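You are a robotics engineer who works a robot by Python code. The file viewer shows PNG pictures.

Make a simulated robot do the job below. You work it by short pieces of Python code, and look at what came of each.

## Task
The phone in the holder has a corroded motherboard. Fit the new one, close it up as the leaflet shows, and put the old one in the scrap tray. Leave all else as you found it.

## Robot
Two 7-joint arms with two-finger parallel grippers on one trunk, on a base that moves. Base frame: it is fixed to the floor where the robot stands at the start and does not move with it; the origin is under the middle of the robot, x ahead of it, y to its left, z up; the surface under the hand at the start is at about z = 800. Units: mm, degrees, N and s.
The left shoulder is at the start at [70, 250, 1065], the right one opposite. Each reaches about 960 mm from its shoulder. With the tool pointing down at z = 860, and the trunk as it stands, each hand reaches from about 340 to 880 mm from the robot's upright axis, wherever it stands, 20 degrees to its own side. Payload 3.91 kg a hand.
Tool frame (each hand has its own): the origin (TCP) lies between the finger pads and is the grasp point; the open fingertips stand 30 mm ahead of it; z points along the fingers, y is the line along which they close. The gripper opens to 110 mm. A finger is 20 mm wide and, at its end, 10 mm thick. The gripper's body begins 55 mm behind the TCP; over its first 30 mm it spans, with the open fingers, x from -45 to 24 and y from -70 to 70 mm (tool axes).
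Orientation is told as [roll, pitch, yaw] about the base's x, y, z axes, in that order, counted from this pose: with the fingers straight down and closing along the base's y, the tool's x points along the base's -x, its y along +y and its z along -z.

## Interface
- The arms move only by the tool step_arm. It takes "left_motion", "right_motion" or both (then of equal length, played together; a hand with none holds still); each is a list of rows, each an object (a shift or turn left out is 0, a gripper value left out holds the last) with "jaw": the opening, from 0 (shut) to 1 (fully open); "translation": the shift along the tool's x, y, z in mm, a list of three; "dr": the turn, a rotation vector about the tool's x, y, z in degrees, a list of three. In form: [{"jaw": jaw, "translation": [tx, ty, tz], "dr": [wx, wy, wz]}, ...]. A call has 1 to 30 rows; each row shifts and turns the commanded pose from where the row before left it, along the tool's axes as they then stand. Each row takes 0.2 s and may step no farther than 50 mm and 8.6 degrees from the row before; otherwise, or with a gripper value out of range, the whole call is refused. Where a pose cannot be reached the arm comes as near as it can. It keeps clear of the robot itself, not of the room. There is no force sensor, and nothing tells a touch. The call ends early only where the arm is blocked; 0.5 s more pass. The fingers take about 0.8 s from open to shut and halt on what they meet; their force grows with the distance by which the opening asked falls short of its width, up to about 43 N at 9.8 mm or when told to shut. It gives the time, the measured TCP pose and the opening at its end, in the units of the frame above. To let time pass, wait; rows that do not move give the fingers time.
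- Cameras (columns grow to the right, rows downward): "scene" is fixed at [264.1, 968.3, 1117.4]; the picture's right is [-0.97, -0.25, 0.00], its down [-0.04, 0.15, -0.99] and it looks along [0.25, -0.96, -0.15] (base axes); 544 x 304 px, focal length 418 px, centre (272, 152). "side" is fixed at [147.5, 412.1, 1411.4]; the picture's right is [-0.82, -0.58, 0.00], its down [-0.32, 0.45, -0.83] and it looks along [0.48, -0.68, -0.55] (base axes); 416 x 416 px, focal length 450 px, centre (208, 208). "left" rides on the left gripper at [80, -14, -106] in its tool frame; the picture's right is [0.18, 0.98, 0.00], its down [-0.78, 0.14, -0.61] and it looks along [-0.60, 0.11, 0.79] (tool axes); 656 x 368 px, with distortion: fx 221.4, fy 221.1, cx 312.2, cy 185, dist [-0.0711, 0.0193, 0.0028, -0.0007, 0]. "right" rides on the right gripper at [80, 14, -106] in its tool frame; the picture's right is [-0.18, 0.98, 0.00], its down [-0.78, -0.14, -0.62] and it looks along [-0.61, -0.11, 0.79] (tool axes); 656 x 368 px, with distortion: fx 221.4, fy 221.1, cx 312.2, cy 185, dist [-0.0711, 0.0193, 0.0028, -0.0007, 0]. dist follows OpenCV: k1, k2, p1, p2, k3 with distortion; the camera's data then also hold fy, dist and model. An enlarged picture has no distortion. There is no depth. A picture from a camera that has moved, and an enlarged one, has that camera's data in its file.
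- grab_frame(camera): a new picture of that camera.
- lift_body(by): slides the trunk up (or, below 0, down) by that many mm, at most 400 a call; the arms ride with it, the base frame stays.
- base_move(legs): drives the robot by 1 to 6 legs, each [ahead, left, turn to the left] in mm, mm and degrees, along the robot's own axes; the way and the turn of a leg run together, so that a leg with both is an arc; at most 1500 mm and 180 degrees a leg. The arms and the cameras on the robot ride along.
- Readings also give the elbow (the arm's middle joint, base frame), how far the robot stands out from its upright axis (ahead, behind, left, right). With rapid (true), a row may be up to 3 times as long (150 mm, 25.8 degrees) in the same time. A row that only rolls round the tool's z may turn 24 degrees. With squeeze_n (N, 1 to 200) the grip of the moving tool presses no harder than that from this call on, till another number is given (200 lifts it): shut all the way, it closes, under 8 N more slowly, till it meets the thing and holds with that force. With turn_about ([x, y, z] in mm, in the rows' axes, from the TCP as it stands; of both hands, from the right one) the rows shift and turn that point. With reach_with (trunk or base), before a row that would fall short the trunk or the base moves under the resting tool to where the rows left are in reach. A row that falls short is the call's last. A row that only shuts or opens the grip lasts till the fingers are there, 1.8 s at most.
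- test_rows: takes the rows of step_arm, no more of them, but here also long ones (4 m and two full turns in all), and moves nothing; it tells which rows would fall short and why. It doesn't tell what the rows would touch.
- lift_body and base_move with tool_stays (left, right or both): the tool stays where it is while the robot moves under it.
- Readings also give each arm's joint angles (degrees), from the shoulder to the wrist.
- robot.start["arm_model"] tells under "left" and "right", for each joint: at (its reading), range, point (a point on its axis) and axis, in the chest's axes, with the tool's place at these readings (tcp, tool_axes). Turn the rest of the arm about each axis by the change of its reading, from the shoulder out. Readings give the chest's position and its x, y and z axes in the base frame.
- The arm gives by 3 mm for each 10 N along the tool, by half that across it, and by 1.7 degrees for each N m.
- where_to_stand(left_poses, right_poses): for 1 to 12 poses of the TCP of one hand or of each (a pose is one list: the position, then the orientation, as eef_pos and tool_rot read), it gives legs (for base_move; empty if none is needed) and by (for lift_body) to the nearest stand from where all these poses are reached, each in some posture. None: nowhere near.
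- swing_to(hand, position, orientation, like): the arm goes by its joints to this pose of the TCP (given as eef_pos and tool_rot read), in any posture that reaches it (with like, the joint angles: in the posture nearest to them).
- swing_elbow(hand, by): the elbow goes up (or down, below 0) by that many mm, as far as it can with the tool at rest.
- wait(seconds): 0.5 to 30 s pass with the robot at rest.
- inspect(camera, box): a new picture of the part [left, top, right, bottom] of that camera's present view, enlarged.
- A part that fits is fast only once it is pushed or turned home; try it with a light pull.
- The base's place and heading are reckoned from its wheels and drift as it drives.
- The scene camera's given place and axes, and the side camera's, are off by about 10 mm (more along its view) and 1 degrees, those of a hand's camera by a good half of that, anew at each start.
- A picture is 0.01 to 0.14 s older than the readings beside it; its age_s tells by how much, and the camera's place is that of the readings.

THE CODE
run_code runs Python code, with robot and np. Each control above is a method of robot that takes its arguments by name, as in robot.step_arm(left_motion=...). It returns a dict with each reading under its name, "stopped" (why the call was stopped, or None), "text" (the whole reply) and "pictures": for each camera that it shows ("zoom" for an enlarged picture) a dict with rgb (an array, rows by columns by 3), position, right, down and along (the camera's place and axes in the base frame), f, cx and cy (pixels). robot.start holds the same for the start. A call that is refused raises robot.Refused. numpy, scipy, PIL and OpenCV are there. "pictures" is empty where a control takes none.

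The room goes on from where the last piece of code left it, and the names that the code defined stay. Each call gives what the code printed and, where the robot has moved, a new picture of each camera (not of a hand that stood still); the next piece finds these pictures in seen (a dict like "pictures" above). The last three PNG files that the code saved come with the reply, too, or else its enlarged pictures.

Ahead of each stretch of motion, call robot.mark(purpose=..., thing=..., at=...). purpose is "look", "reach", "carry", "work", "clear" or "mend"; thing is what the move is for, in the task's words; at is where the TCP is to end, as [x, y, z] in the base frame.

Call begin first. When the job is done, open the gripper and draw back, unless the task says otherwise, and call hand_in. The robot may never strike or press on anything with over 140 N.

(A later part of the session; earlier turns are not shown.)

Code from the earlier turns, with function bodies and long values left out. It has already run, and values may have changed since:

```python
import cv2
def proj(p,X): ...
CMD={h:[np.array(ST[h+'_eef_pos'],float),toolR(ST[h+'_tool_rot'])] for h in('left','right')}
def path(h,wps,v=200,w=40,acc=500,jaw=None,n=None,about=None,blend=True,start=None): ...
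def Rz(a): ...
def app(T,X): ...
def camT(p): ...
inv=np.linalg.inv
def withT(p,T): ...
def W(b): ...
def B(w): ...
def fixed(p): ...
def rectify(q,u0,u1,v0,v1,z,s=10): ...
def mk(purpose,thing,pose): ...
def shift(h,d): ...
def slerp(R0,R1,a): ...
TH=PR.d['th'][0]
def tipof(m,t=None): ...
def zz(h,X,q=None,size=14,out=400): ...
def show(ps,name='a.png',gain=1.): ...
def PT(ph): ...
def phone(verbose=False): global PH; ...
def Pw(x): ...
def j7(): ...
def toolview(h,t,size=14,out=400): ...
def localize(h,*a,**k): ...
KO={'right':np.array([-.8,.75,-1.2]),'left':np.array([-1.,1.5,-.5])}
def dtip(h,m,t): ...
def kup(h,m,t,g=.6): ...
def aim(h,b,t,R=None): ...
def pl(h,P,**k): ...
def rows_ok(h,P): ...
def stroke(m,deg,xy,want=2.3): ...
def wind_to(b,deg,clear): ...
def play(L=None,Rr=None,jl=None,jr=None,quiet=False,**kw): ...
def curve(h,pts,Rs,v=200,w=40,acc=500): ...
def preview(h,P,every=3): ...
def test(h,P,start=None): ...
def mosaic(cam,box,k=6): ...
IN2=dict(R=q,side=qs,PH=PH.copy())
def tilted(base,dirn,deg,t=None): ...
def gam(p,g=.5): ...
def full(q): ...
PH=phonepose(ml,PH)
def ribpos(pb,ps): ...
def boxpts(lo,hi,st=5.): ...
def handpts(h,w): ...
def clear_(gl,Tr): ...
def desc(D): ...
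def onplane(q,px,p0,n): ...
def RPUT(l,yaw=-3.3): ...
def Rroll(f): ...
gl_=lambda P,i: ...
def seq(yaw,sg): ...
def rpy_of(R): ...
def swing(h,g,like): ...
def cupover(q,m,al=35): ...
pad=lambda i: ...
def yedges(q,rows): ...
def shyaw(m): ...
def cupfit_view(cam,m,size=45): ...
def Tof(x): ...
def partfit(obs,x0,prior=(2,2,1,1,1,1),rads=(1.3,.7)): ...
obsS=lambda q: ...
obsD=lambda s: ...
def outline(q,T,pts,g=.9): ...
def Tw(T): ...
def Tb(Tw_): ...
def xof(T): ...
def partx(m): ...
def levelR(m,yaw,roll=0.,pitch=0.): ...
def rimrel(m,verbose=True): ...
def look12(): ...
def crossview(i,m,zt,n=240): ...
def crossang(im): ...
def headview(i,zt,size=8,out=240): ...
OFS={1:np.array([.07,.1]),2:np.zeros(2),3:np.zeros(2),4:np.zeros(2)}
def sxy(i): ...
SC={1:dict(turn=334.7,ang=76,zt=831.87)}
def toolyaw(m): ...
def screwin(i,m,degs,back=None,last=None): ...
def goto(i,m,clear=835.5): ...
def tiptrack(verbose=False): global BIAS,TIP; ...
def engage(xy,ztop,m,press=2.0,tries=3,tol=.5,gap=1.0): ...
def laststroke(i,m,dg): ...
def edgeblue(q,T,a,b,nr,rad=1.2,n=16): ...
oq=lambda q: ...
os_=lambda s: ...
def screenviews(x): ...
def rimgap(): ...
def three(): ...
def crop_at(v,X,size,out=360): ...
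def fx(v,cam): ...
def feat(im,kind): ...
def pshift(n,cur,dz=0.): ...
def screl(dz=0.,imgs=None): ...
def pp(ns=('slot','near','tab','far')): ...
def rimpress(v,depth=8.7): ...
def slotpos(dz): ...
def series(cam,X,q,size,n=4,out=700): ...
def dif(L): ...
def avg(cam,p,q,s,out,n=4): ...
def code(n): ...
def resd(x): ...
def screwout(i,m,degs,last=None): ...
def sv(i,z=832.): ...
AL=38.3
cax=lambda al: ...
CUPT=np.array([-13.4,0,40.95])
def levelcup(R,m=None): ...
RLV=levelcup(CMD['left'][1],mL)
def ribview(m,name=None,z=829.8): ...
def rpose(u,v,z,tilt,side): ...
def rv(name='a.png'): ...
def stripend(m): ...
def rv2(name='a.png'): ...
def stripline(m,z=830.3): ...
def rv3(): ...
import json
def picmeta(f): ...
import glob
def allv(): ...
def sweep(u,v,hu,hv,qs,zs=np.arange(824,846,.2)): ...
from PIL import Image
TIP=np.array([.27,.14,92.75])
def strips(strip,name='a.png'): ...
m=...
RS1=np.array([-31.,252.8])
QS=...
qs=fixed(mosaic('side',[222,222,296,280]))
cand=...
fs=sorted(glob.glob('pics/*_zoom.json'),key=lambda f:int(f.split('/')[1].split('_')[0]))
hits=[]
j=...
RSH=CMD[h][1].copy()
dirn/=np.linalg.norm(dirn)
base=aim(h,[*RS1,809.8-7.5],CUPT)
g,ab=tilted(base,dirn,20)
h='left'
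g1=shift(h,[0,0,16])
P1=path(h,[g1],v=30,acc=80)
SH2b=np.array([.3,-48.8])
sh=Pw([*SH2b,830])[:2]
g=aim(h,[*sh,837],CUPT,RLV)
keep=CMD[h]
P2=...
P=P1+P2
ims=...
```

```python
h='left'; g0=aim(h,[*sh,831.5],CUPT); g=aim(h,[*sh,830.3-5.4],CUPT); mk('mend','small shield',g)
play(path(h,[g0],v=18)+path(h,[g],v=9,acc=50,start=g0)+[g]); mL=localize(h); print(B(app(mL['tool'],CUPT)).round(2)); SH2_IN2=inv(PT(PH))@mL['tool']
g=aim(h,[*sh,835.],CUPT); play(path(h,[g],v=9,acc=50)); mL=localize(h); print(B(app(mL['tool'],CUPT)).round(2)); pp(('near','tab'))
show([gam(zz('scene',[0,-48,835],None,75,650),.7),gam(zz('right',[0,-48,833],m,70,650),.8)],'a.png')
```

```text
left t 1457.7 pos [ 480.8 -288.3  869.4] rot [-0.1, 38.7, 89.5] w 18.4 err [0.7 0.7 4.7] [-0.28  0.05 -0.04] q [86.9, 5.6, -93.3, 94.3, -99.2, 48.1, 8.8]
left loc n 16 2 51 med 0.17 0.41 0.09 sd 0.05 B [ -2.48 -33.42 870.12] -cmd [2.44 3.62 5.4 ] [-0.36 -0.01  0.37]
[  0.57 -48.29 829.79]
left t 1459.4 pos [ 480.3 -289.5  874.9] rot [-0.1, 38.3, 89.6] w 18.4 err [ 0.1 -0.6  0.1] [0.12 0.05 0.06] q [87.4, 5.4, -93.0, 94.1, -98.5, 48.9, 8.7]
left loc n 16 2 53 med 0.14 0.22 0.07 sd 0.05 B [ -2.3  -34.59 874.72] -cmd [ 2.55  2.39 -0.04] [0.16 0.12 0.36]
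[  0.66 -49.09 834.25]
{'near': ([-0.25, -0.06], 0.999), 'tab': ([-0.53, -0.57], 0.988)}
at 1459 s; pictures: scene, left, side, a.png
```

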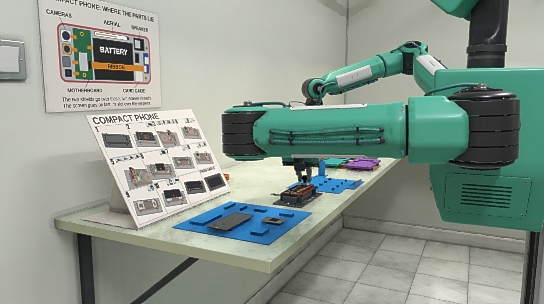

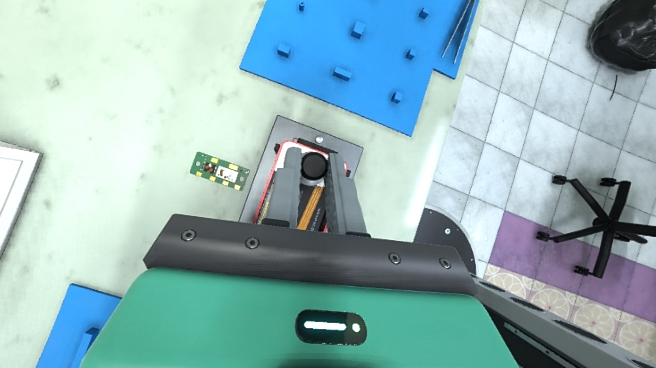

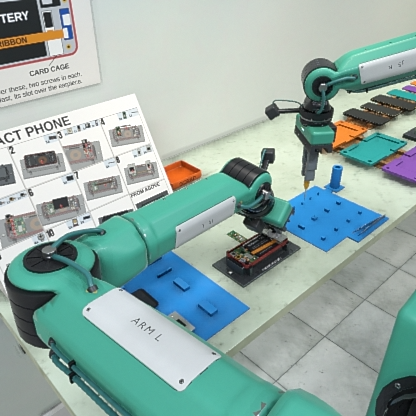

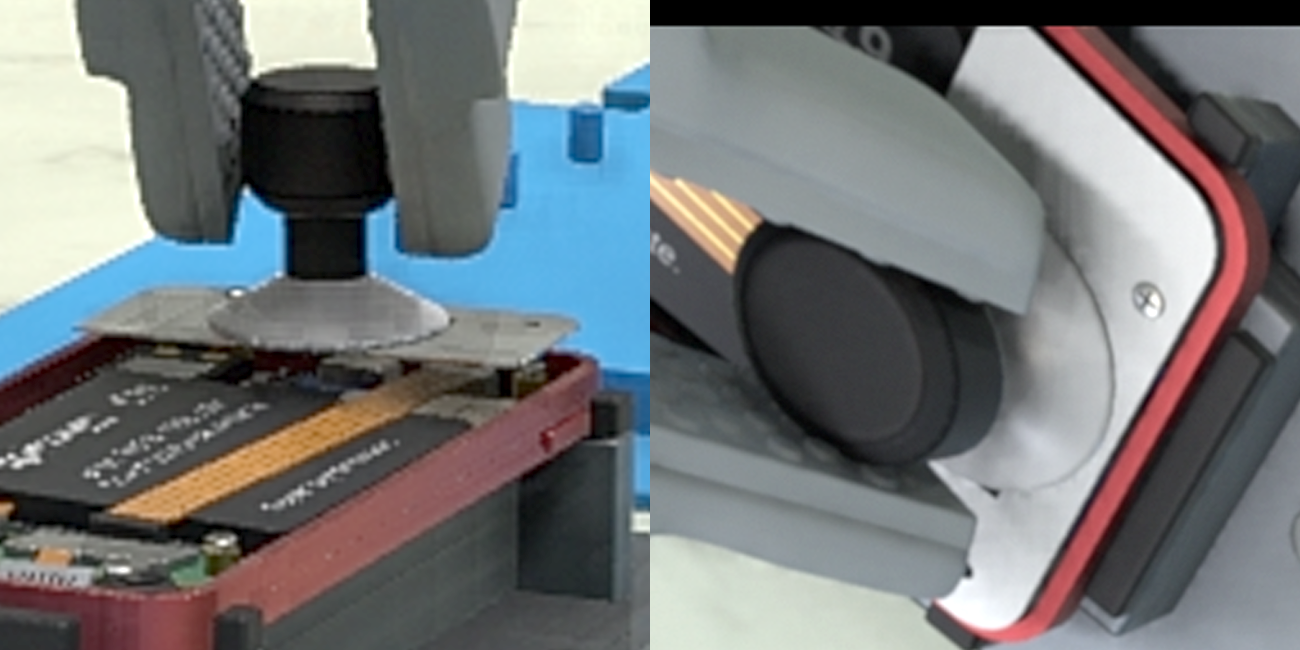

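```python
h='left'; RS2=np.array([-32.,180.5]); KO[h]=np.array([.9,2.6,.4])
g=aim(h,[*RS2,815],CUPT); p0=CMD[h][0]; mk('mend','small shield to its rest',aim(h,[*RS2,809.8],CUPT))
P=curve(h,[p0+[0,0,18],aim(h,[-28,165,850],CUPT)[0],g[0]],[(1,g[1])],v=130,acc=200)
if test(h,P):
    play(P); mL=localize(h); c=B(app(mL['tool'],CUPT)); print(c.round(2)); kup(h,mL,CUPT,.9); phone(True)
    if np.hypot(*(c[:2]-RS2))<2.5:
        base=aim(h,[*RS2,809.8-7.5],CUPT); g,ab=tilted(base,dirn,20)
        P=path(h,[base],v=20)+path(h,[g],w=16,about=ab,start=base)
        mk('mend','suction cup off the small shield',g); play(P)
        mL=localize(h); print(B(app(mL['tool'],CUPT)).round(2),B(app(mL['tool'],ab)).round(2))
    show([gam(zz('side',[-36,180,812],None,80,500),.8),gam(zz('scene',[-36,180,815],None,80,500),.8)],'b.png')
    QS=avg('side',[0,-45,828],None,66,800,3); ims=[gam(crop_at(k,[0,-45,827],66,800),.6) for k in (IN2['side'],QS)]
    Image.fromarray(np.concatenate(ims,1)).save('a.png')
```

```text
every row is in reach
left t 1462.7 pos [495.5 -57.1 854.9] rot [-0.1, 38.3, 89.5] w 18.4 err [ 0.3  0.7 -0. ] [ 0.12  0.05 -0.04] q [84.6, 39.4, -93.1, 118.1, -94.2, 47.9, -4.5]
left loc n 11 2 17 med 0.03 0.05 0.09 sd 0.04 B [-34.43 196.08 855.57] -cmd [1.48 3.54 0.53] [0.12 0.1  0.33]
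[-31.46 181.55 815.12]
 phone [-0.02 -0.42  0.11] [('of', 29, np.float64(-0.01)), ('or', 30, np.float64(-0.01)), ('in', 24, np.float64(0.18)), ('il', 15, np.float64(0.01))]
left t 1465.5 pos [481.2 -57.3 851.1] rot [-25.8, 36.2, 74.1] w 18.4 err [1.3 1.2 6.7] [-0.64 -0.43  0.16] q [83.7, 39.8, -95.5, 128.3, -127.1, 49.7, 10.9]
left loc n 9 1 18 med 0.02 0.06 0.09 sd 0.05 B [-50.1  193.07 851.44] -cmd [0.68 4.27 6.94] [-0.53 -0.4   0.47]
[-33.21 180.87 813.72] [-46.06 178.2  808.87]
at 1465 s; pictures: scene, left, side, b.png, a.png
```

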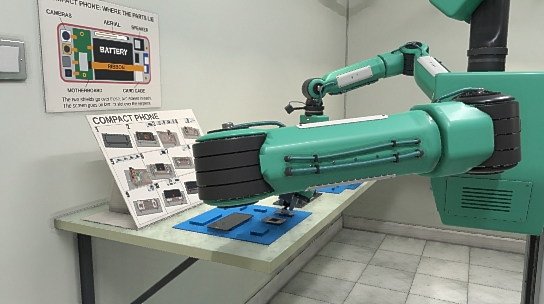

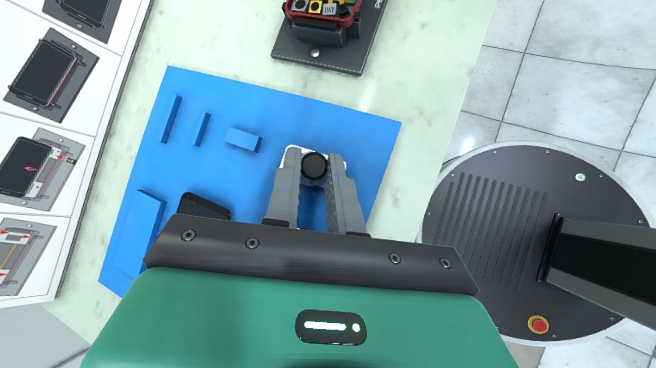

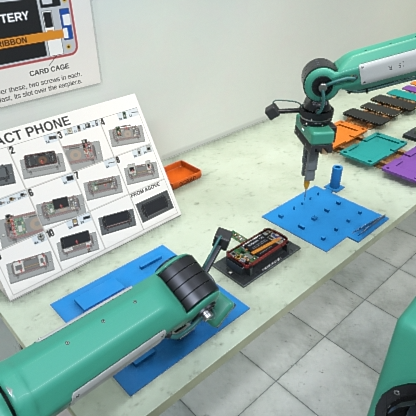

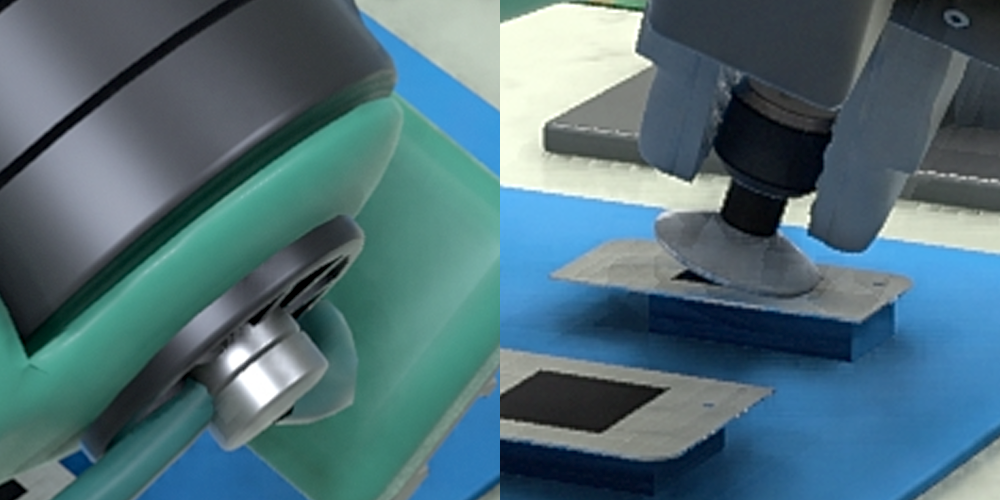

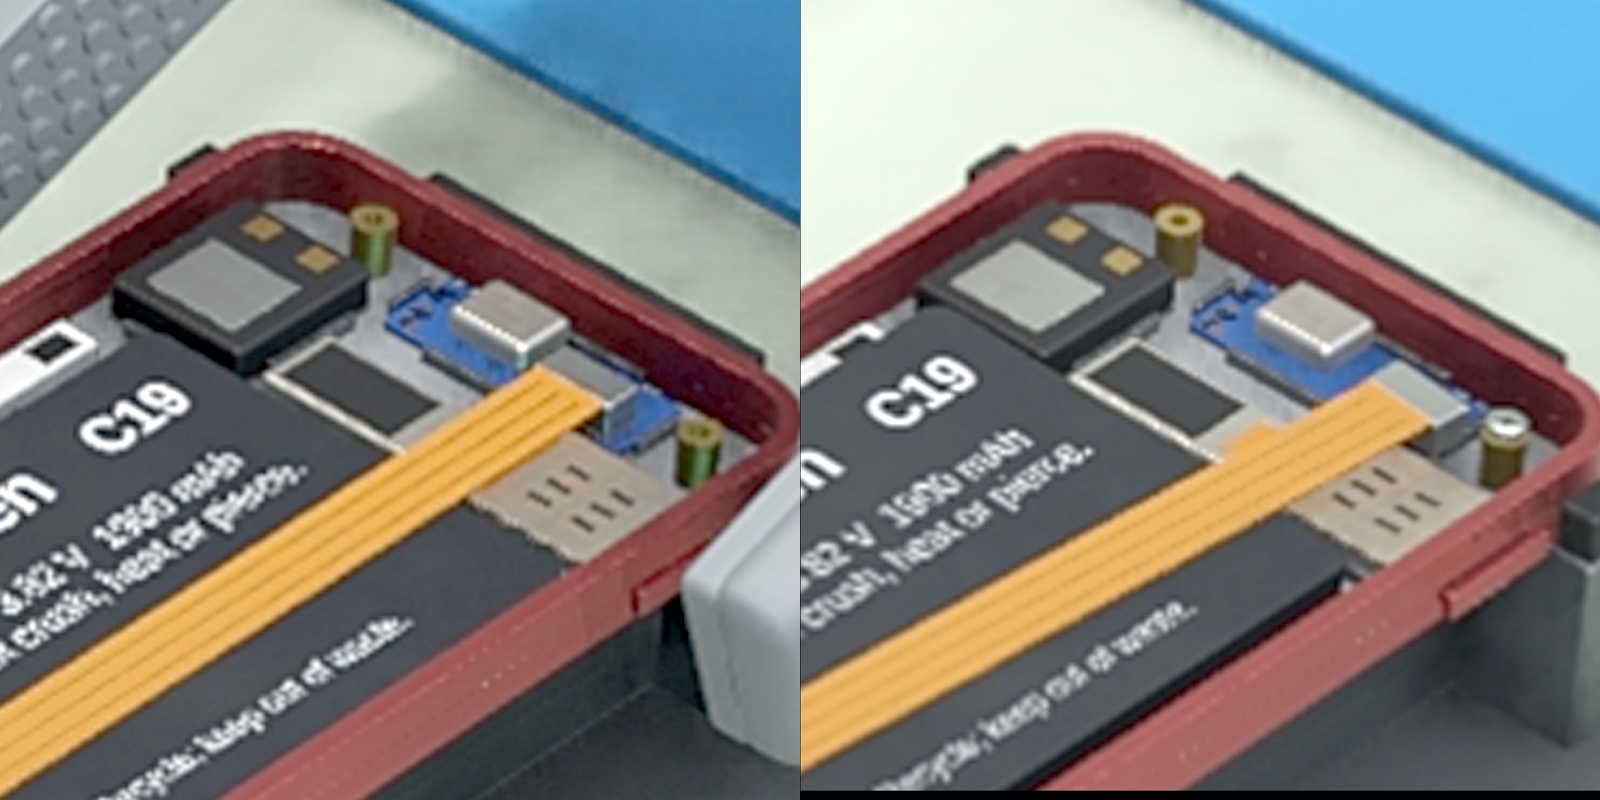

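```python
fs=sorted(glob.glob('pics/*_zoom.json'),key=lambda f:int(f.split('/')[1].split('_')[0]))
H2=[]
for f in fs:
    n=int(f.split('/')[1].split('_')[0])
    if n<13000 or n>15700: continue
    j=json.load(open(f)); p=np.array(j['position'])
    if np.linalg.norm(p-[147.5,412.1,1411.4])<1 and j['f']>1000:
        q={k:np.array(j[k]) for k in ('position','right','down','along')}; q.update(f=j['f'],cx=j['cx'],cy=j['cy'])
        uv=[proj(q,W(x)) for x in ([-25,45,830],[-25,-60,830],[25,0,830])]
        if all(-20<u[0]<436 and -20<u[1]<436 for u in uv): H2.append((n,round(j['f'])))
print(len(H2),H2)
sel=H2[-40:]
ims=[]
for n,_ in sel:
    im=np.array(Image.open(f'pics/{n}_zoom.png').convert('RGB').resize((250,250),Image.LANCZOS)); cv2.putText(im,str(n),(4,14),0,.5,(255,0,0),1); ims.append(im)
while len(ims)%8: ims.append(ims[0]*0)
Image.fromarray(np.concatenate([np.concatenate(ims[i:i+8],1) for i in range(0,len(ims),8)])).save('a.png')
```

```text
164 [(13024, 2465), (13044, 2465), (13047, 2676), (13122, 2465), (13125, 2676), (13144, 2465), (13148, 2676), (13205, 2465), (13225, 2465), (13266, 2465), (13286, 2465), (13363, 2465), (13383, 2465), (13460, 2465), (13480, 2465), (13540, 2465), (13567, 1993), (13673, 2465), (13693, 1993), (13728, 1993), (13768, 2676), (13769, 2676), (13795, 2676), (13796, 2676), (13847, 2676), (13848, 2676), (13874, 2676), (13875, 2676), (13918, 2676), (13919, 2676), (13944, 2676), (13945, 2676), (13978, 2676), (13986, 2676), (13988, 2676), (13992, 2676), (13993, 2676), (14013, 2676), (14014, 2676), (14035, 2676), (14036, 2676), (14057, 2676), (14058, 2676), (14080, 2676), (14081, 2676), (14105, 2676), (14106, 2676), (14130, 2676), (14131, 2676), (14152, 2676), (14153, 2676), (14173, 1972), (14179, 2676), (14180, 2676), (14182, 2676), (14183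, 2676), (14192, 2676), (14212, 2676), (14213, 2676), (14215, 1972), (14240, 2676), (14241, 2676), (14267, 2676), (14268, 2676), (14270, 1972), (14292, 2676), (14293, 2676), (14316, 2676), (14317, 2676), (14342, 2676), (14343, 1972), (14362, 2676), (14363, 2676), (14389, 2676), (14410, 2676), (14414, 2676), (14415, 2676), (14437, 2676), (14438, 2676), (14439, 2676), (14440, 2676), (14472, 1993), (14473, 1993), (14474, 1993), (14475, 1993), (14499, 1972), (14501, 2676), (14525, 2676), (14526, 2676), (14547, 1993), (14591, 1972), (14618, 2676), (14619, 2676), (14628, 2676), (14661, 1951), (14665, 2676), (14666, 2676), (14667, 2676), (14668, 2715), (14669, 2715), (14670, 2715), (14677, 2676), (14678, 2676), (14679, 2676), (14680, 2715), (14681, 2715), (14682, 2715), (14683, 2715), (14684, 2715), (14685, 2715), (14687, 1951), (14806, 2465), (14833, 2465), (14852, 2715), (15010, 2676), (15011, 2676), (15016, 2465), (15018, 2676), (15019, 2676), (15020, 2676), (15031, 2676), (15032, 2676), (15033, 2676), (15058, 2465), (15060, 2676), (15061, 2676), (15062, 2676), (15076, 2676), (15139, 2676), (15161, 2676), (15163, 2465), (15184, 2676), (15186, 2465), (15206, 2465), (15209, 2676), (15211, 2465), (15229, 2465), (15233, 2676), (15235, 2465), (15338, 2676), (15339, 2676), (15361, 2676), (15362, 2676), (15427, 2676), (15464, 2676), (15485, 2676), (15507, 2676), (15529, 2676), (15550, 2676), (15551, 2676), (15552, 2676), (15589, 2676), (15610, 2715), (15631, 2715), (15658, 2715), (15659, 2715), (15660, 2715), (15661, 2715), (15662, 2715), (15663, 2715), (15670, 2715), (15671, 2715), (15672, 2715), (15693, 1972)]
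at 1465 s; pictures: a.png
```

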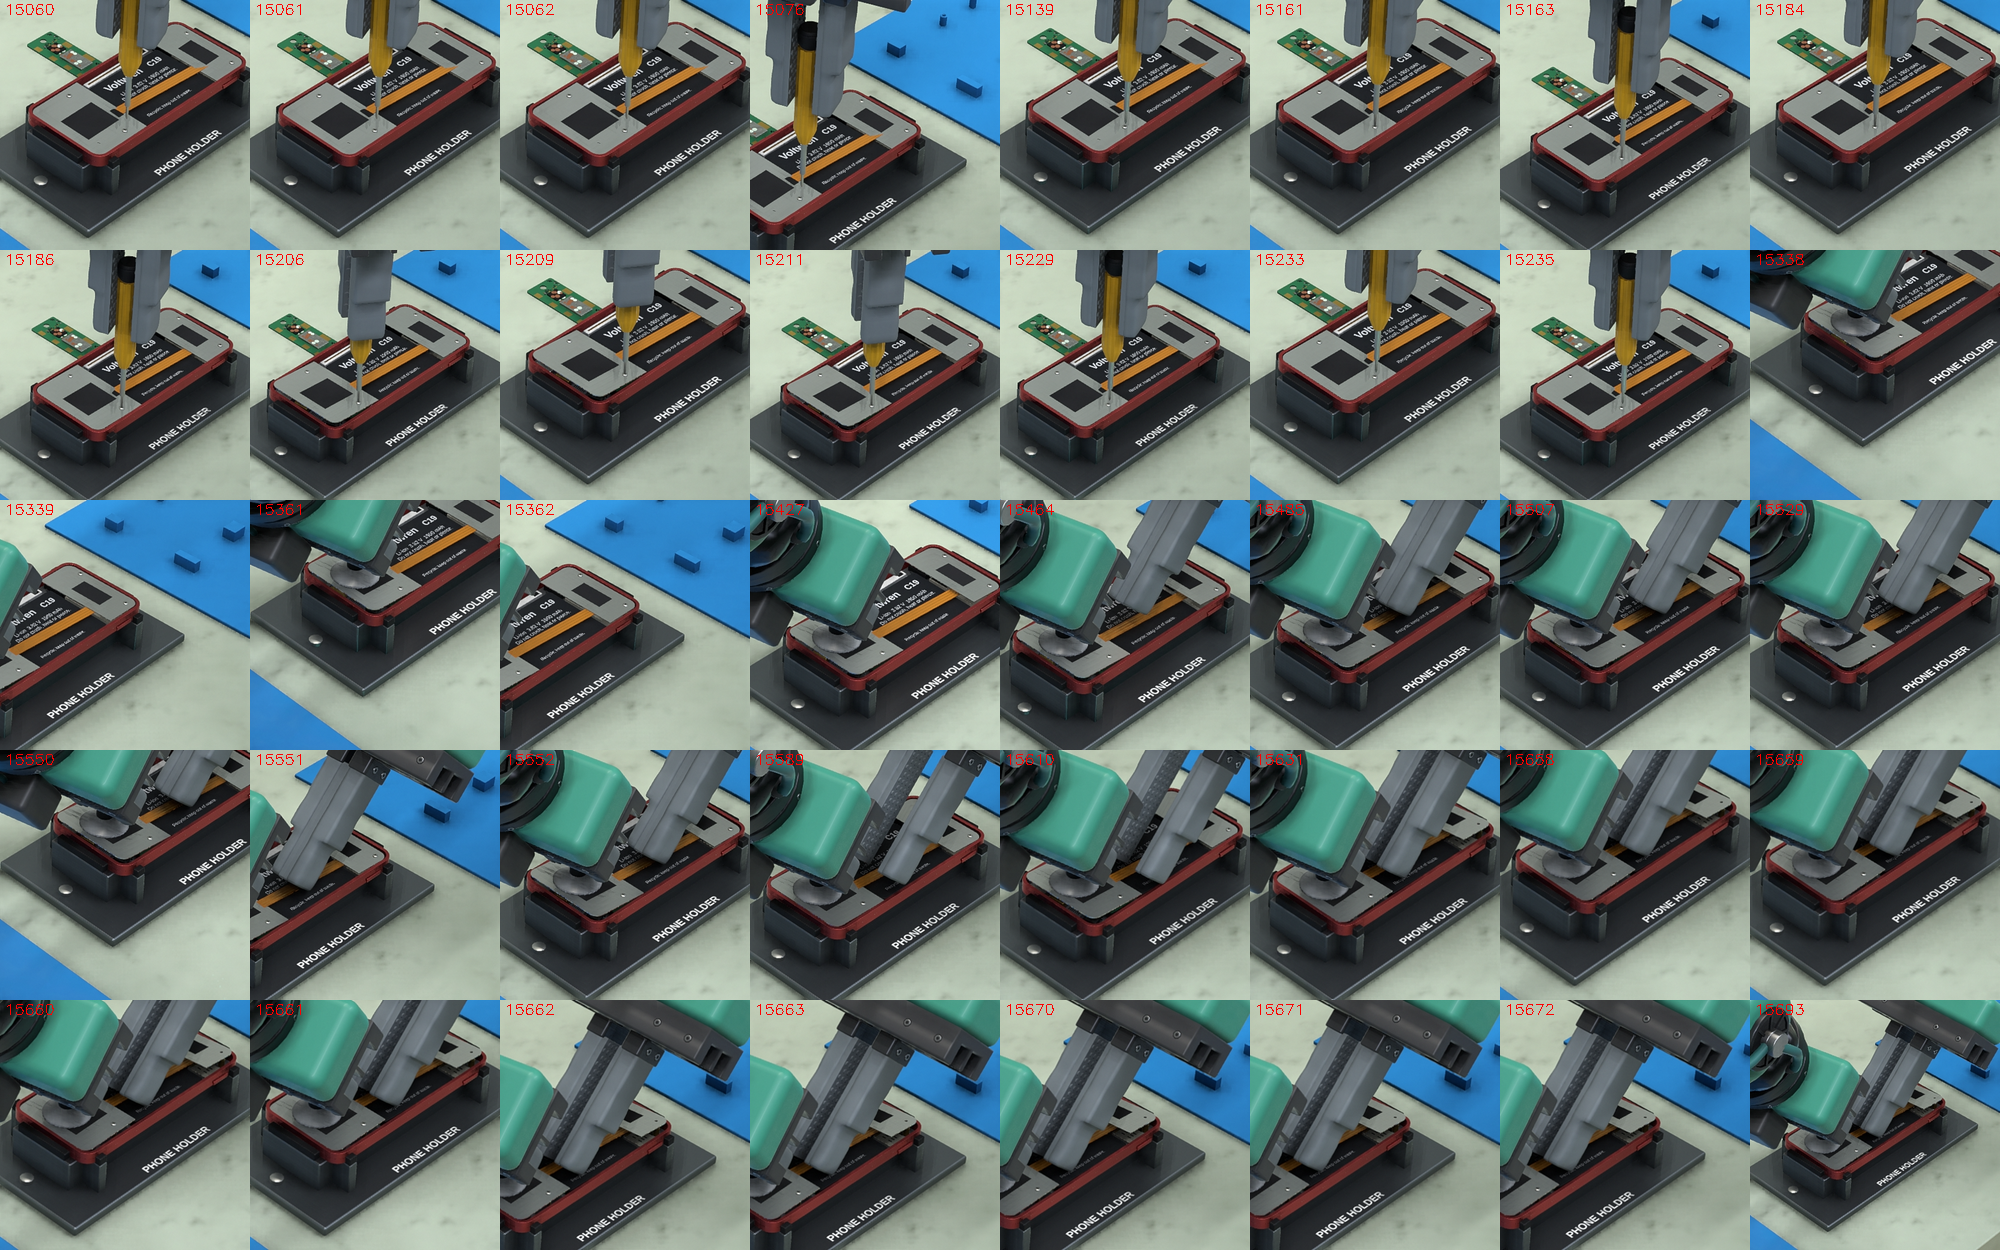

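```python
h='right'
g1=shift('left',[0,0,16]); KO['left']=np.array([1.,3.4,.4]); gl=aim('left',[-10,200,868],CUPT,RLV)
PL=path('left',[g1],v=30,acc=80); PL+=path('left',[gl],v=60,w=20,acc=120,start=g1,about=CUPT)
p0,R0=CMD[h]; c0=p0+R0@TIP; KO[h]=np.array([0,.6,1.2]); xy=sxy(2); c1=W([*xy,834.5])-Rz(TH)@KO[h]
cs=[];an=[]; n=9
for i in range(1,n+1):
    a_=.5-.5*np.cos(np.pi*i/n); cs.append(c0+(c1+[0,0,3]-c0)*a_); an.append(-8.3*i)
# end with the same yaw as at screw 1 (tool yaw -115)
yw=toolyaw(m); tot=-((yw+112)%360); print(yw,tot); rest=tot-an[-1]; k=int(np.ceil(abs(rest)/23))
for i in range(1,k+1): cs.append(c1+[0,0,3*(1-i/k)]); an.append(an[n-1]+rest*i/k)
PR_=[(c-R0@Rz(-a_)@TIP,R0@Rz(-a_)) for c,a_ in zip(cs,an)]; preview(h,PR_,5)
if rows_ok(h,PR_) and test(h,PR_) and test('left',PL):
    mk('mend','screw 2',PR_[-1]); play(PL,PR_)
    phone(True); m=localize(h); mL=localize('left'); tiptrack(True); print(tipof(m).round(2),sxy(2),j7())
    a=toolview('right',TIP,12,420); aw=withT(a,m['tool']@camT(a)); ca=crossang(crossview(2,m,830.8,240)); print(ca)
    b_=avg('side',[*xy,832],None,12,420,2); d_=avg('scene',[*xy,832],None,16,420,3)
    show([gam(a,.8),gam(b_,.8),gam(d_,.8),gam(zz('side',[-36,215,810],None,150,420),.8)],'a.png')
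    QT=zz('right',[0,35,827],m,75,1100); Image.fromarray(gam(dict(rgb=rectify(QT,-32,32,15,68,827,18)),.7)).save('b.png')
```

```text
54.860369870650224 -166.86036987065023
every row is in reach
[-39. 127.  33. 108. -66.  71.  -7.] 0.0 [  21. -182.  941.] [[-260.0, -395.0, 1243.0], [21.0, -182.0, 1131.0]]
[-38. 139.  32. 116. -61.  61.  46.] 0.0 [-10. -90. 932.] [[-231.0, -334.0, 1294.0], [-10.0, -90.0, 1122.0]]
[-36. 147.  28. 118. -55.  54. 109.] 0.0 [-22. -59. 928.] [[-223.0, -289.0, 1327.0], [-22.0, -59.0, 1118.0]]
every row is in reach
every row is in reach
left t 1469.3 pos [520.  -45.6 907.7] rot [0.0, 38.4, 89.6] w 18.4 err [-0.4 -1.8 -0.2] [ 0.01  0.13 -0.  ] q [90.4, 41.0, -90.4, 115.7, -83.9, 51.7, -9.8]
right t 1469.3 pos [ 456.6 -308.4  927.1] rot [0.0, 0.0, 56.3] w 12.6 err [-2.2 -1.9  1.1] [-0.03  0.01 -0.23] q [-38.4, 142.0, 34.1, 119.1, -60.9, 59.1, 168.7]
 phone [-0.03 -0.43  0.06] [('of', 28, np.float64(-0.01)), ('or', 29, np.float64(-0.02)), ('in', 23, np.float64(0.14)), ('il', 21, np.float64(0.02))]
right loc n 8 3 121 med 0.06 0.1 0.07 sd 0.08 B [-22.38 -58.33 926.98] -cmd [-0.1   0.12  0.97] [-0.11  0.08  0.12]
left loc n 9 3 33 med 0.05 0.09 0.06 sd 0.08 B [-13.27 213.85 908.02] -cmd [ 0.71  2.62 -0.02] [0.04 0.24 0.36]
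  tip [-0.32 -0.18 92.75] score 0.98 
[-22.2  -58.18 834.23] [-21.85408745 -57.38742633] 168.7
(0.3032633066177368, 30, np.float64(-0.1), np.float64(0.25))
at 1469 s; pictures: scene, right, left, side, a.png, b.png
```

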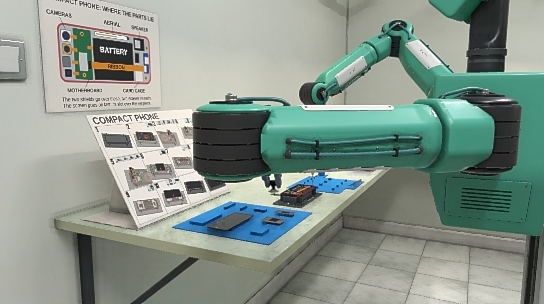

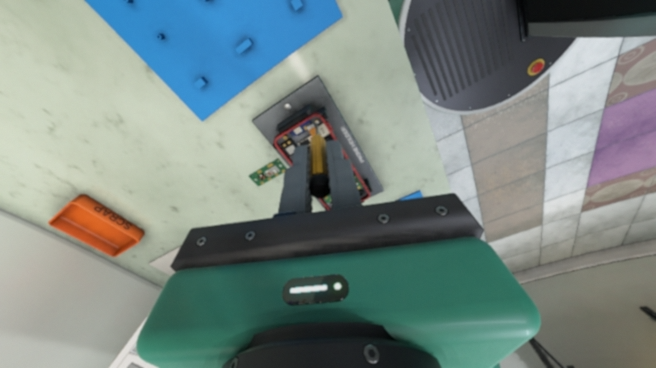

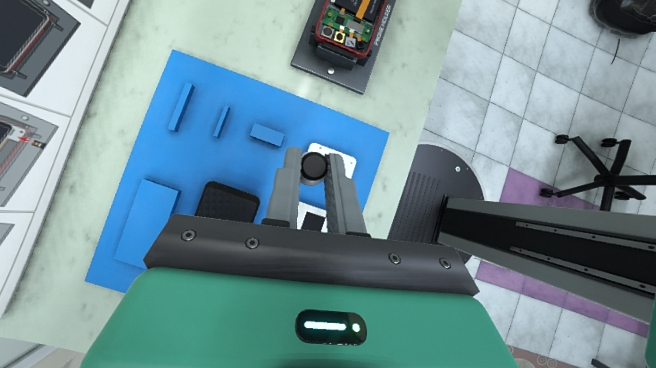

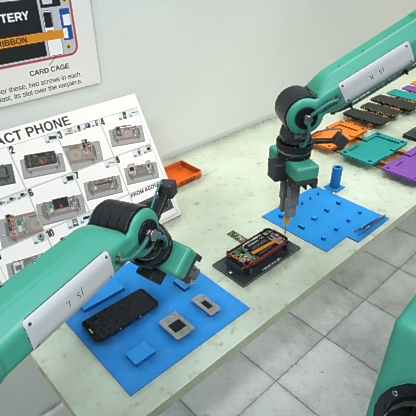

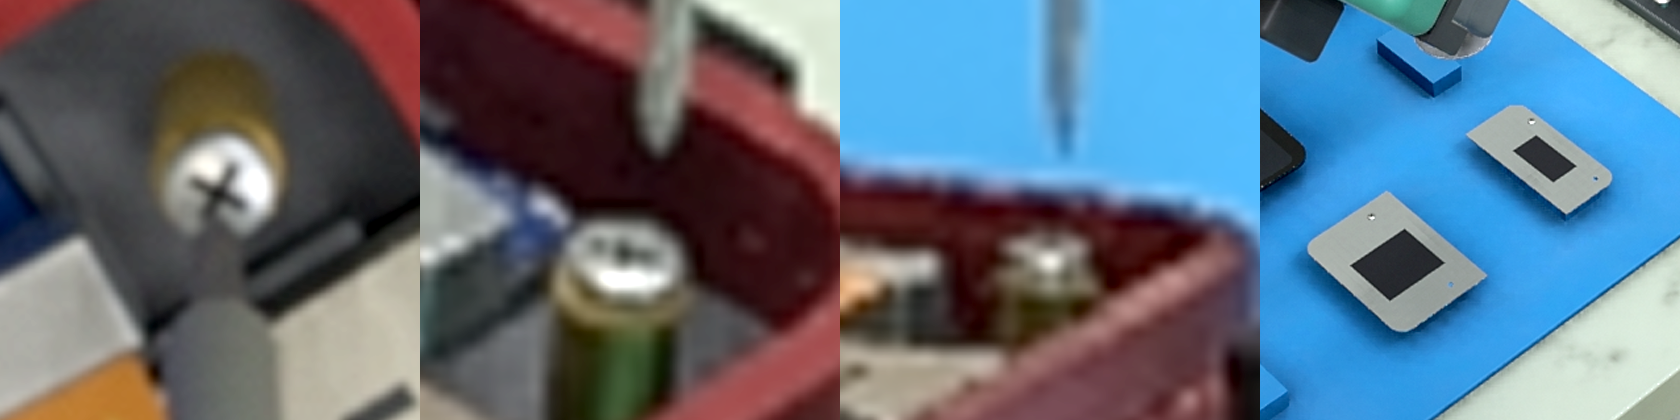

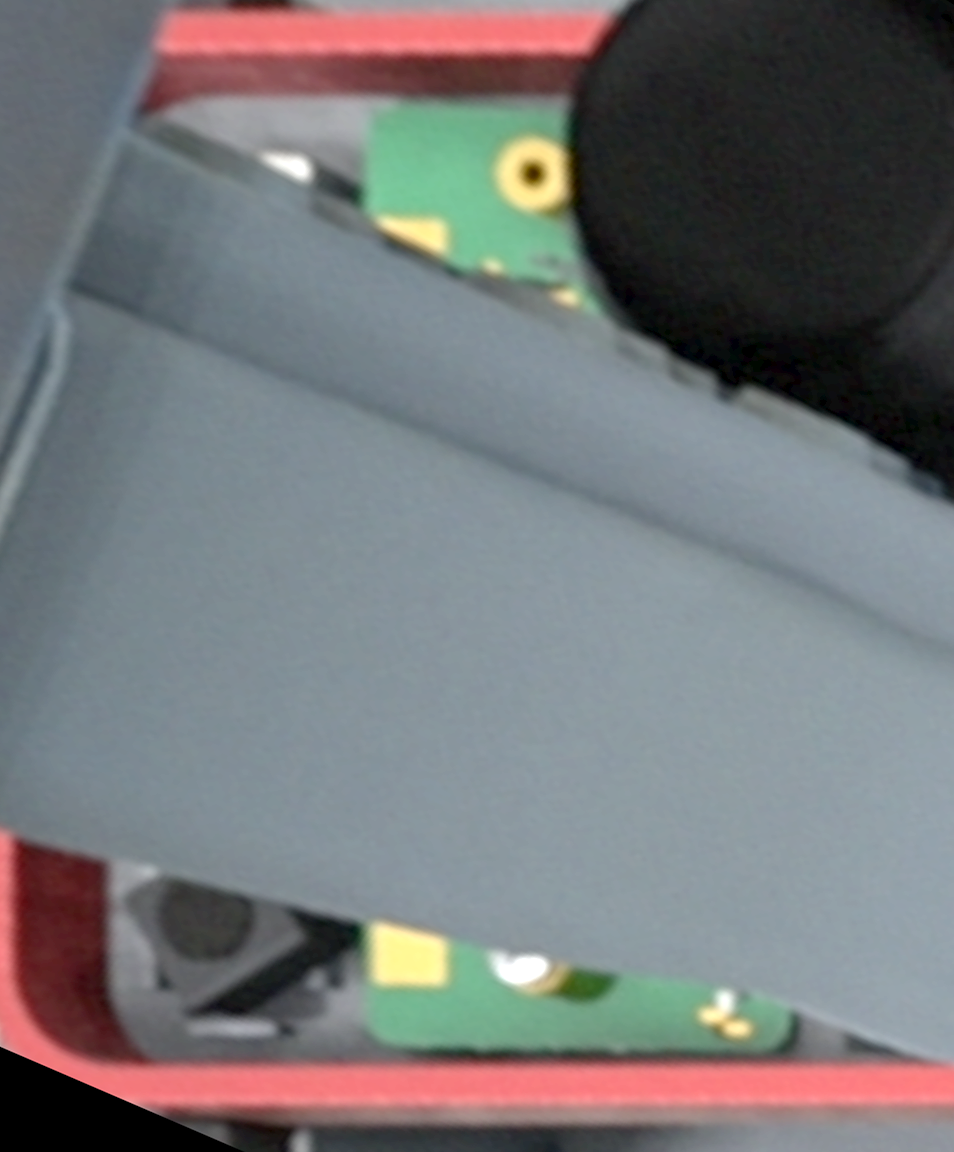

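```python
h='right'; OFS[2]=np.array([-.1,.25]); SC[2]=dict(turn=0,ang=ca[1],zt=830.8,up=0.)
m,res,strip=screwout(2,m,[336,336,336,336]); print(res); strips(strip)
Image.fromarray(np.concatenate(sv(2,831.),1)).save('b.png')
```

```text
engage n 3 from [0.22 0.22 0.13] -> [-0.18 -0.02 -1.29]
  stroke 336 [0.1  0.08 0.58] z 830.09 j7 -159.6 PH [ 0.09 -0.11  0.07] TIP [-0.46 -0.24 92.75]
  total 336 cross 70 expected 6 lag -26 q 0.29 off [-0.1  0.2] j7 170.4
lag
at 1478 s; pictures: scene, side, a.png, b.png
```

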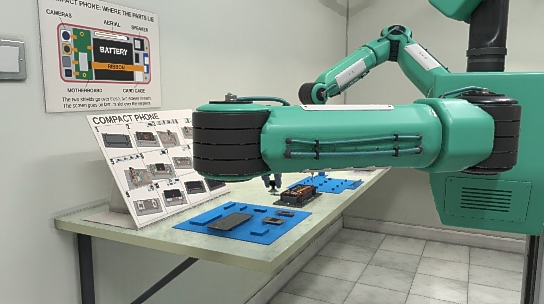

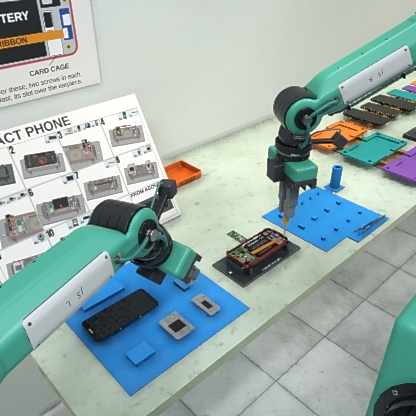

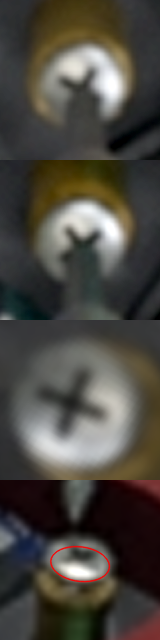

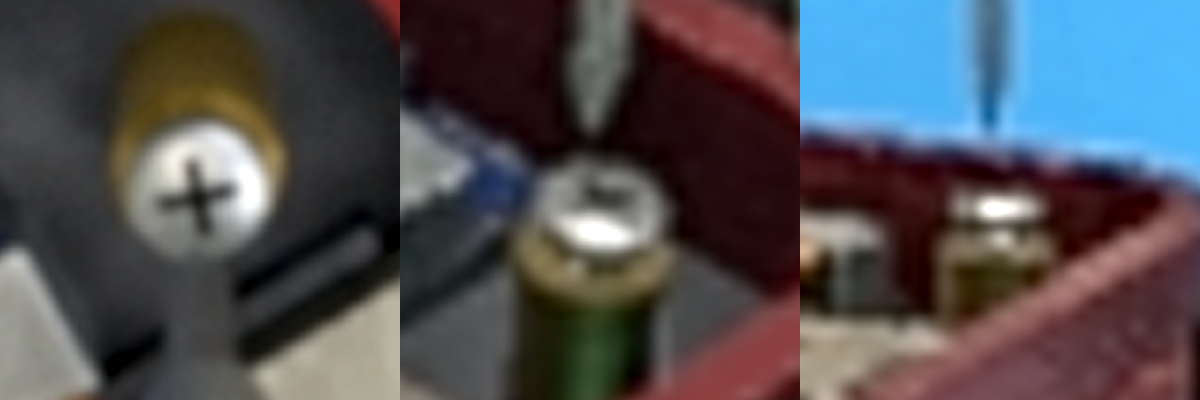

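```python
SC[2]['turn']=310; SC[2]['zt']=831.1
def outrun(i,m,degs):
    allst=[]
    for dg in degs:
        a0=SC[i]['ang']; m,res,strip=screwout(i,m,[dg]); allst+=strip
        if res=='lag':
            lag=(SC[i]['ang']-SC[i]['exp'])%90-90; SC[i]['turn']+=lag; SC[i]['zt']=min(832.2,830.8+.35*SC[i]['turn']/360)
            if abs((SC[i]['ang']-a0+45)%90-45)<4: return m,'stuck',allst
        elif res!='done': return m,res,allst
    return m,'done',allst
m,res,strip=outrun(2,m,[336,336,336]); print(res,SC[2]); strips(strip)
Image.fromarray(np.concatenate(sv(2,831.),1)).save('b.png')
```

```text
engage n 0 from [-0.15  0.19 -1.28] -> [ 0.02 -0.09 -1.07]
  stroke 336 [ 0.06 -0.02  0.37] z 830.39 j7 -159.2 PH [ 0.19 -0.06 -0.01] TIP [-0.4  -0.32 92.75]
  total 646 cross 44 expected 46 lag -2 q 0.31 off [-0.05  0.25] j7 170.5
  engage n 5 from [0.03 0.22 0.16] -> [-0.03 -0.2  -1.18]
  stroke 336 [-0.01 -0.03  0.54] z 830.79 j7 -159.3 PH [ 0.41 -0.06  0.02] TIP [-0.46 -0.31 92.75]
  total 982 cross 20 expected 20 lag 0 q 0.32 off [-0.05  0.2 ] j7 170.1
  engage n 2 from [-0.34  0.38  0.15] -> [-0.03 -0.21 -1.02]
  stroke 336 [-0.03 -0.04  0.28] z 831.02 j7 -159.4 PH [ 0.4  -0.04 -0.01] TIP [-0.42 -0.28 92.75]
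  total 1318 cross 84 expected 86 lag -2 q 0.31 off [-0.15  0.2 ] j7 169.4
done {'turn': 1318, 'ang': 84, 'zt': 832.0813888888888, 'up': 0.0, 'exp': 86}
at 1504 s; pictures: scene, side, a.png, b.png
```

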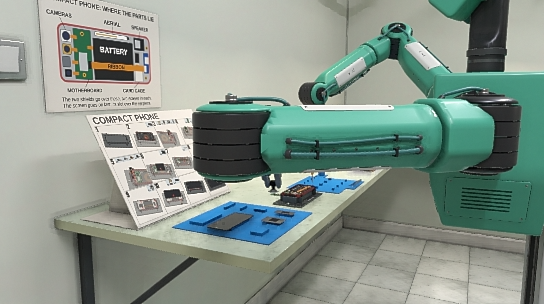

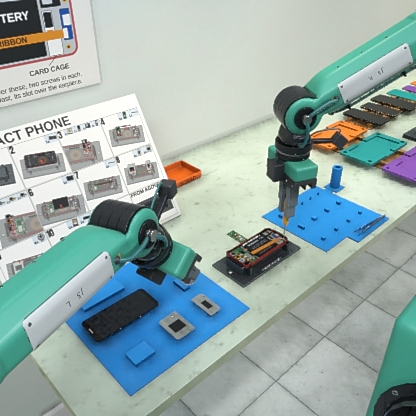

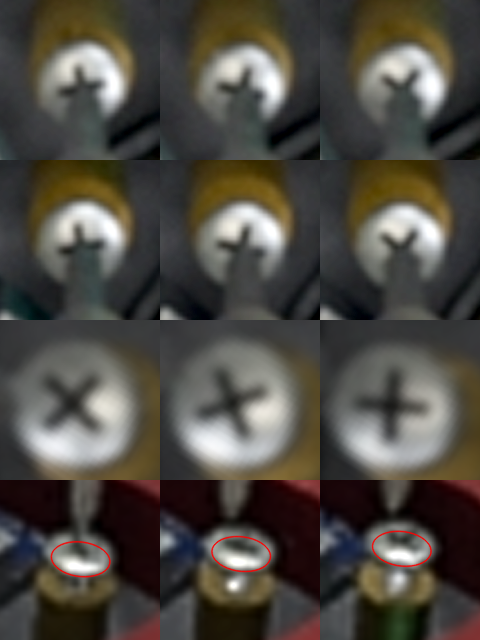

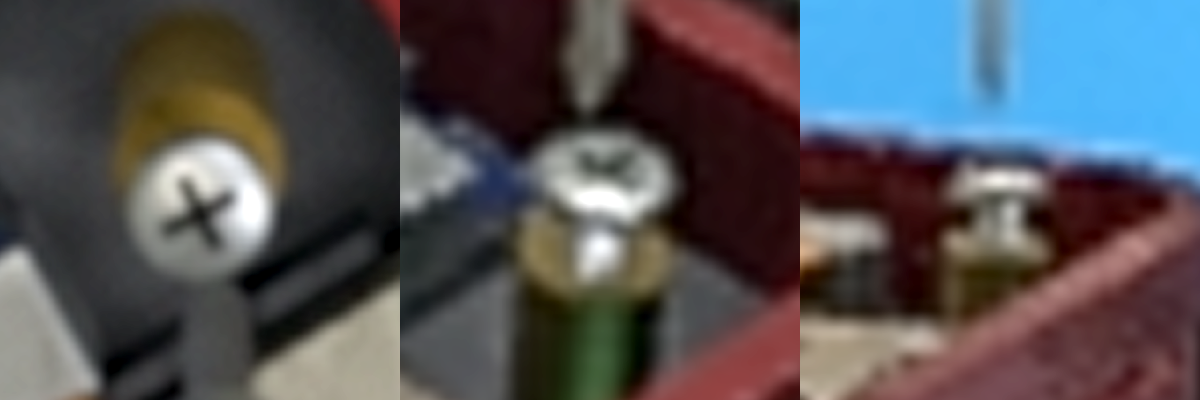

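```python
h='right'
def lastout(i,m,dg,want=1.9):
    mk('mend',f'screw {i}',aim(h,[*sxy(i),SC[i]['zt']-1.2],TIP))
    m,ok=engage(sxy(i),SC[i]['zt'],m)
    if not ok: return m,False,[]
    z0=tipof(m)[2]; m=stroke(m,dg,sxy(i),want=want); phone(); tiptrack(); print((tipof(m)-np.r_[sxy(i),z0]).round(2),tipof(m)[2].round(2),j7(),PH.round(2))
    r1=np.concatenate([gam(k,.85) for k in (zz('right',[*sxy(i),831],m,9,400),zz('side',[*sxy(i),831],None,10,400),zz('scene',[*sxy(i),831],None,14,400))],1)
    SC[i]['turn']+=dg; SC[i]['zt']=832.2
    pl(h,[shift(h,[0,0,1.8]),shift(h,[0,0,3.4]),shift(h,[0,0,5.5])]); m=localize(h,verbose=False); print(tipof(m).round(2))
    r2=np.concatenate([gam(k,.85) for k in (zz('right',[*sxy(i),831],m,9,400),zz('side',[*sxy(i),831],None,10,400),zz('scene',[*sxy(i),831],None,14,400))],1)
    Image.fromarray(np.concatenate([r1,r2])).save('a.png'); return m,True,[r1,r2]
m,ok,rr=lastout(2,m,240); print(ok)
```

```text
engage n 0 from [-0.1  -0.46 -1.04] -> [-0.39  0.42 -0.47]
  engage n 0 from [0.21 0.02 0.29] -> [-0.07 -0.12 -1.13]
[-0.07  0.35  0.64] 831.59 -64.1 [ 0.41 -0.07 -0.  ]
[-21.09 -55.37 835.03]
True
at 1509 s; pictures: scene, right, side, a.png
```

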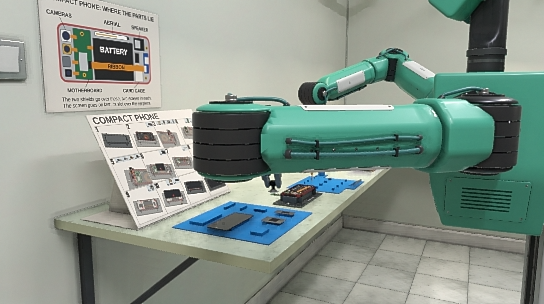

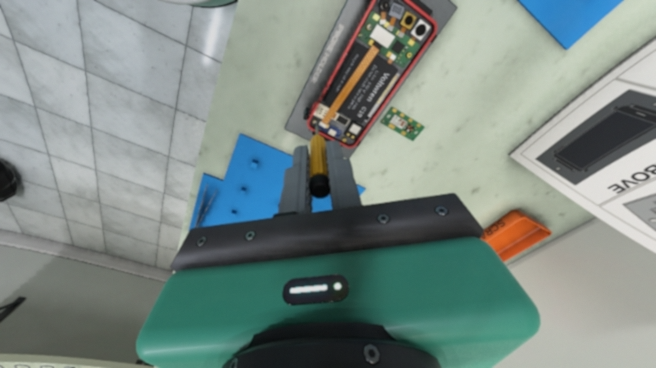

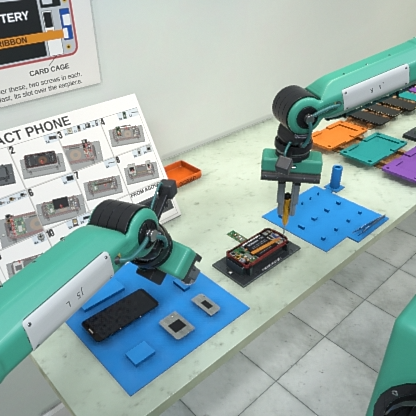

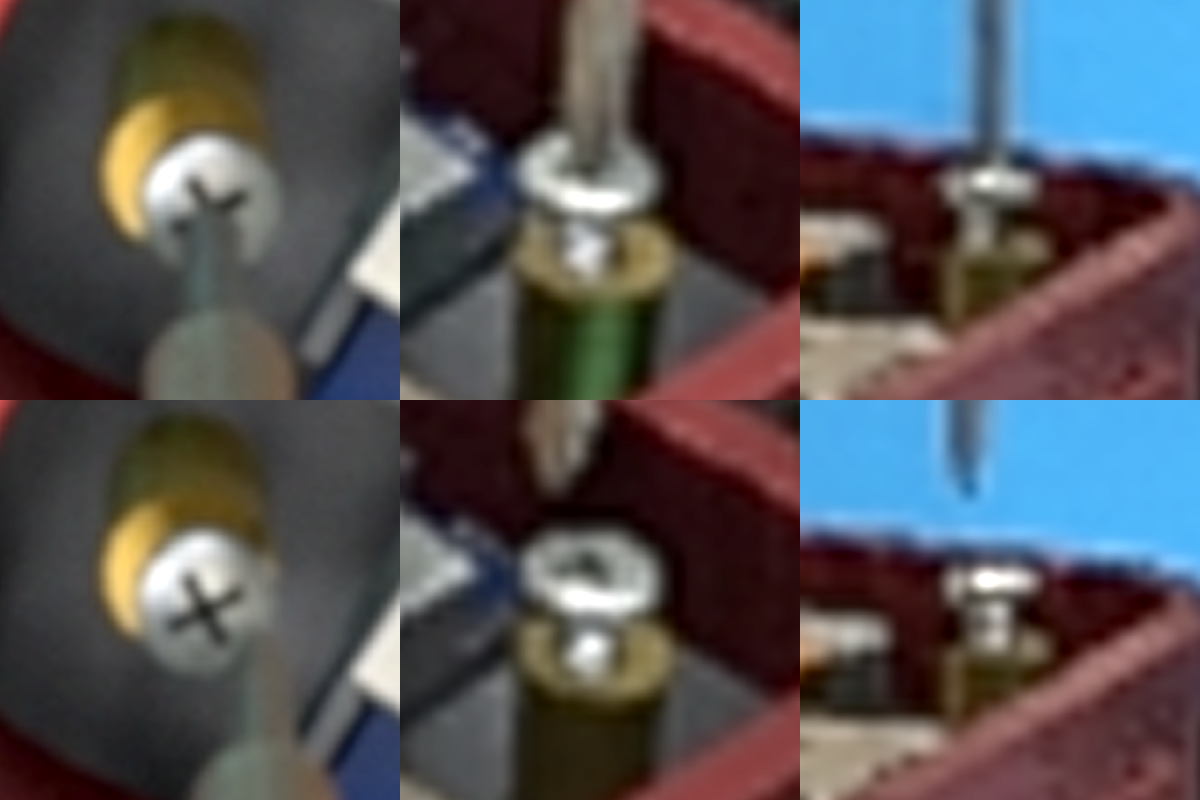

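```python
h='right'
QT=avg('right',[0,42,827],m,75,1100,2); QLt=avg('left',[0,42,827],mL,70,1100,2); QSt=avg('side',[0,42,827],None,70,1100,2)
Image.fromarray(np.concatenate([gam(dict(rgb=rectify(q,-30,30,20,66,827,13)),.7) for q in (QT,QLt,QSt)],1)).save('b.png')
KO[h]=dtip(h,m,TIP); print(KO[h].round(2),toolyaw(m),j7())
p0,R0=CMD[h]; xy=sxy(4)
for yw in (-100,-95,-90,-85):
    dg=-((toolyaw(m)-yw)%360); c0=p0+R0@TIP; c1=W([*xy,832])-Rz(TH)@KO[h]
    if test(h,[(c0+(c1-c0)*min(1,2*a_)-R0@Rz(-dg*a_)@TIP,R0@Rz(-dg*a_)) for a_ in np.linspace(0.1,1,10)]): break
print(yw,dg); mk('mend','screw 4',aim(h,[*xy,833],TIP))
m=wind_to([*xy,833.6],dg+3,836.); phone(); tiptrack(True); print(tipof(m).round(2),sxy(4),j7())
a=toolview('right',TIP,12,420); ca=crossang(crossview(4,m,830.8,240)); print(ca)
show([gam(a,.8),gam(avg('side',[*xy,832],None,12,420,2),.8),gam(avg('left',[*xy,832],mL,12,420,2),.8),gam(avg('side',[*sxy(2),831],None,12,420,2),.8)],'a.png')
```

```text
[0.05 1.52 1.17] 127.99056652059663 -64.2
every row is in reach
-100 -227.99056652059664
  tip [-0.52 -0.22 92.75] score 0.7 
[-21.39  35.02 833.58] [-21.0783176   36.58816414] 167.5
(0.13247260451316833, 74, np.float64(-0.05), np.float64(0.15))
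at 1512 s; pictures: scene, right, side, b.png, a.png
```

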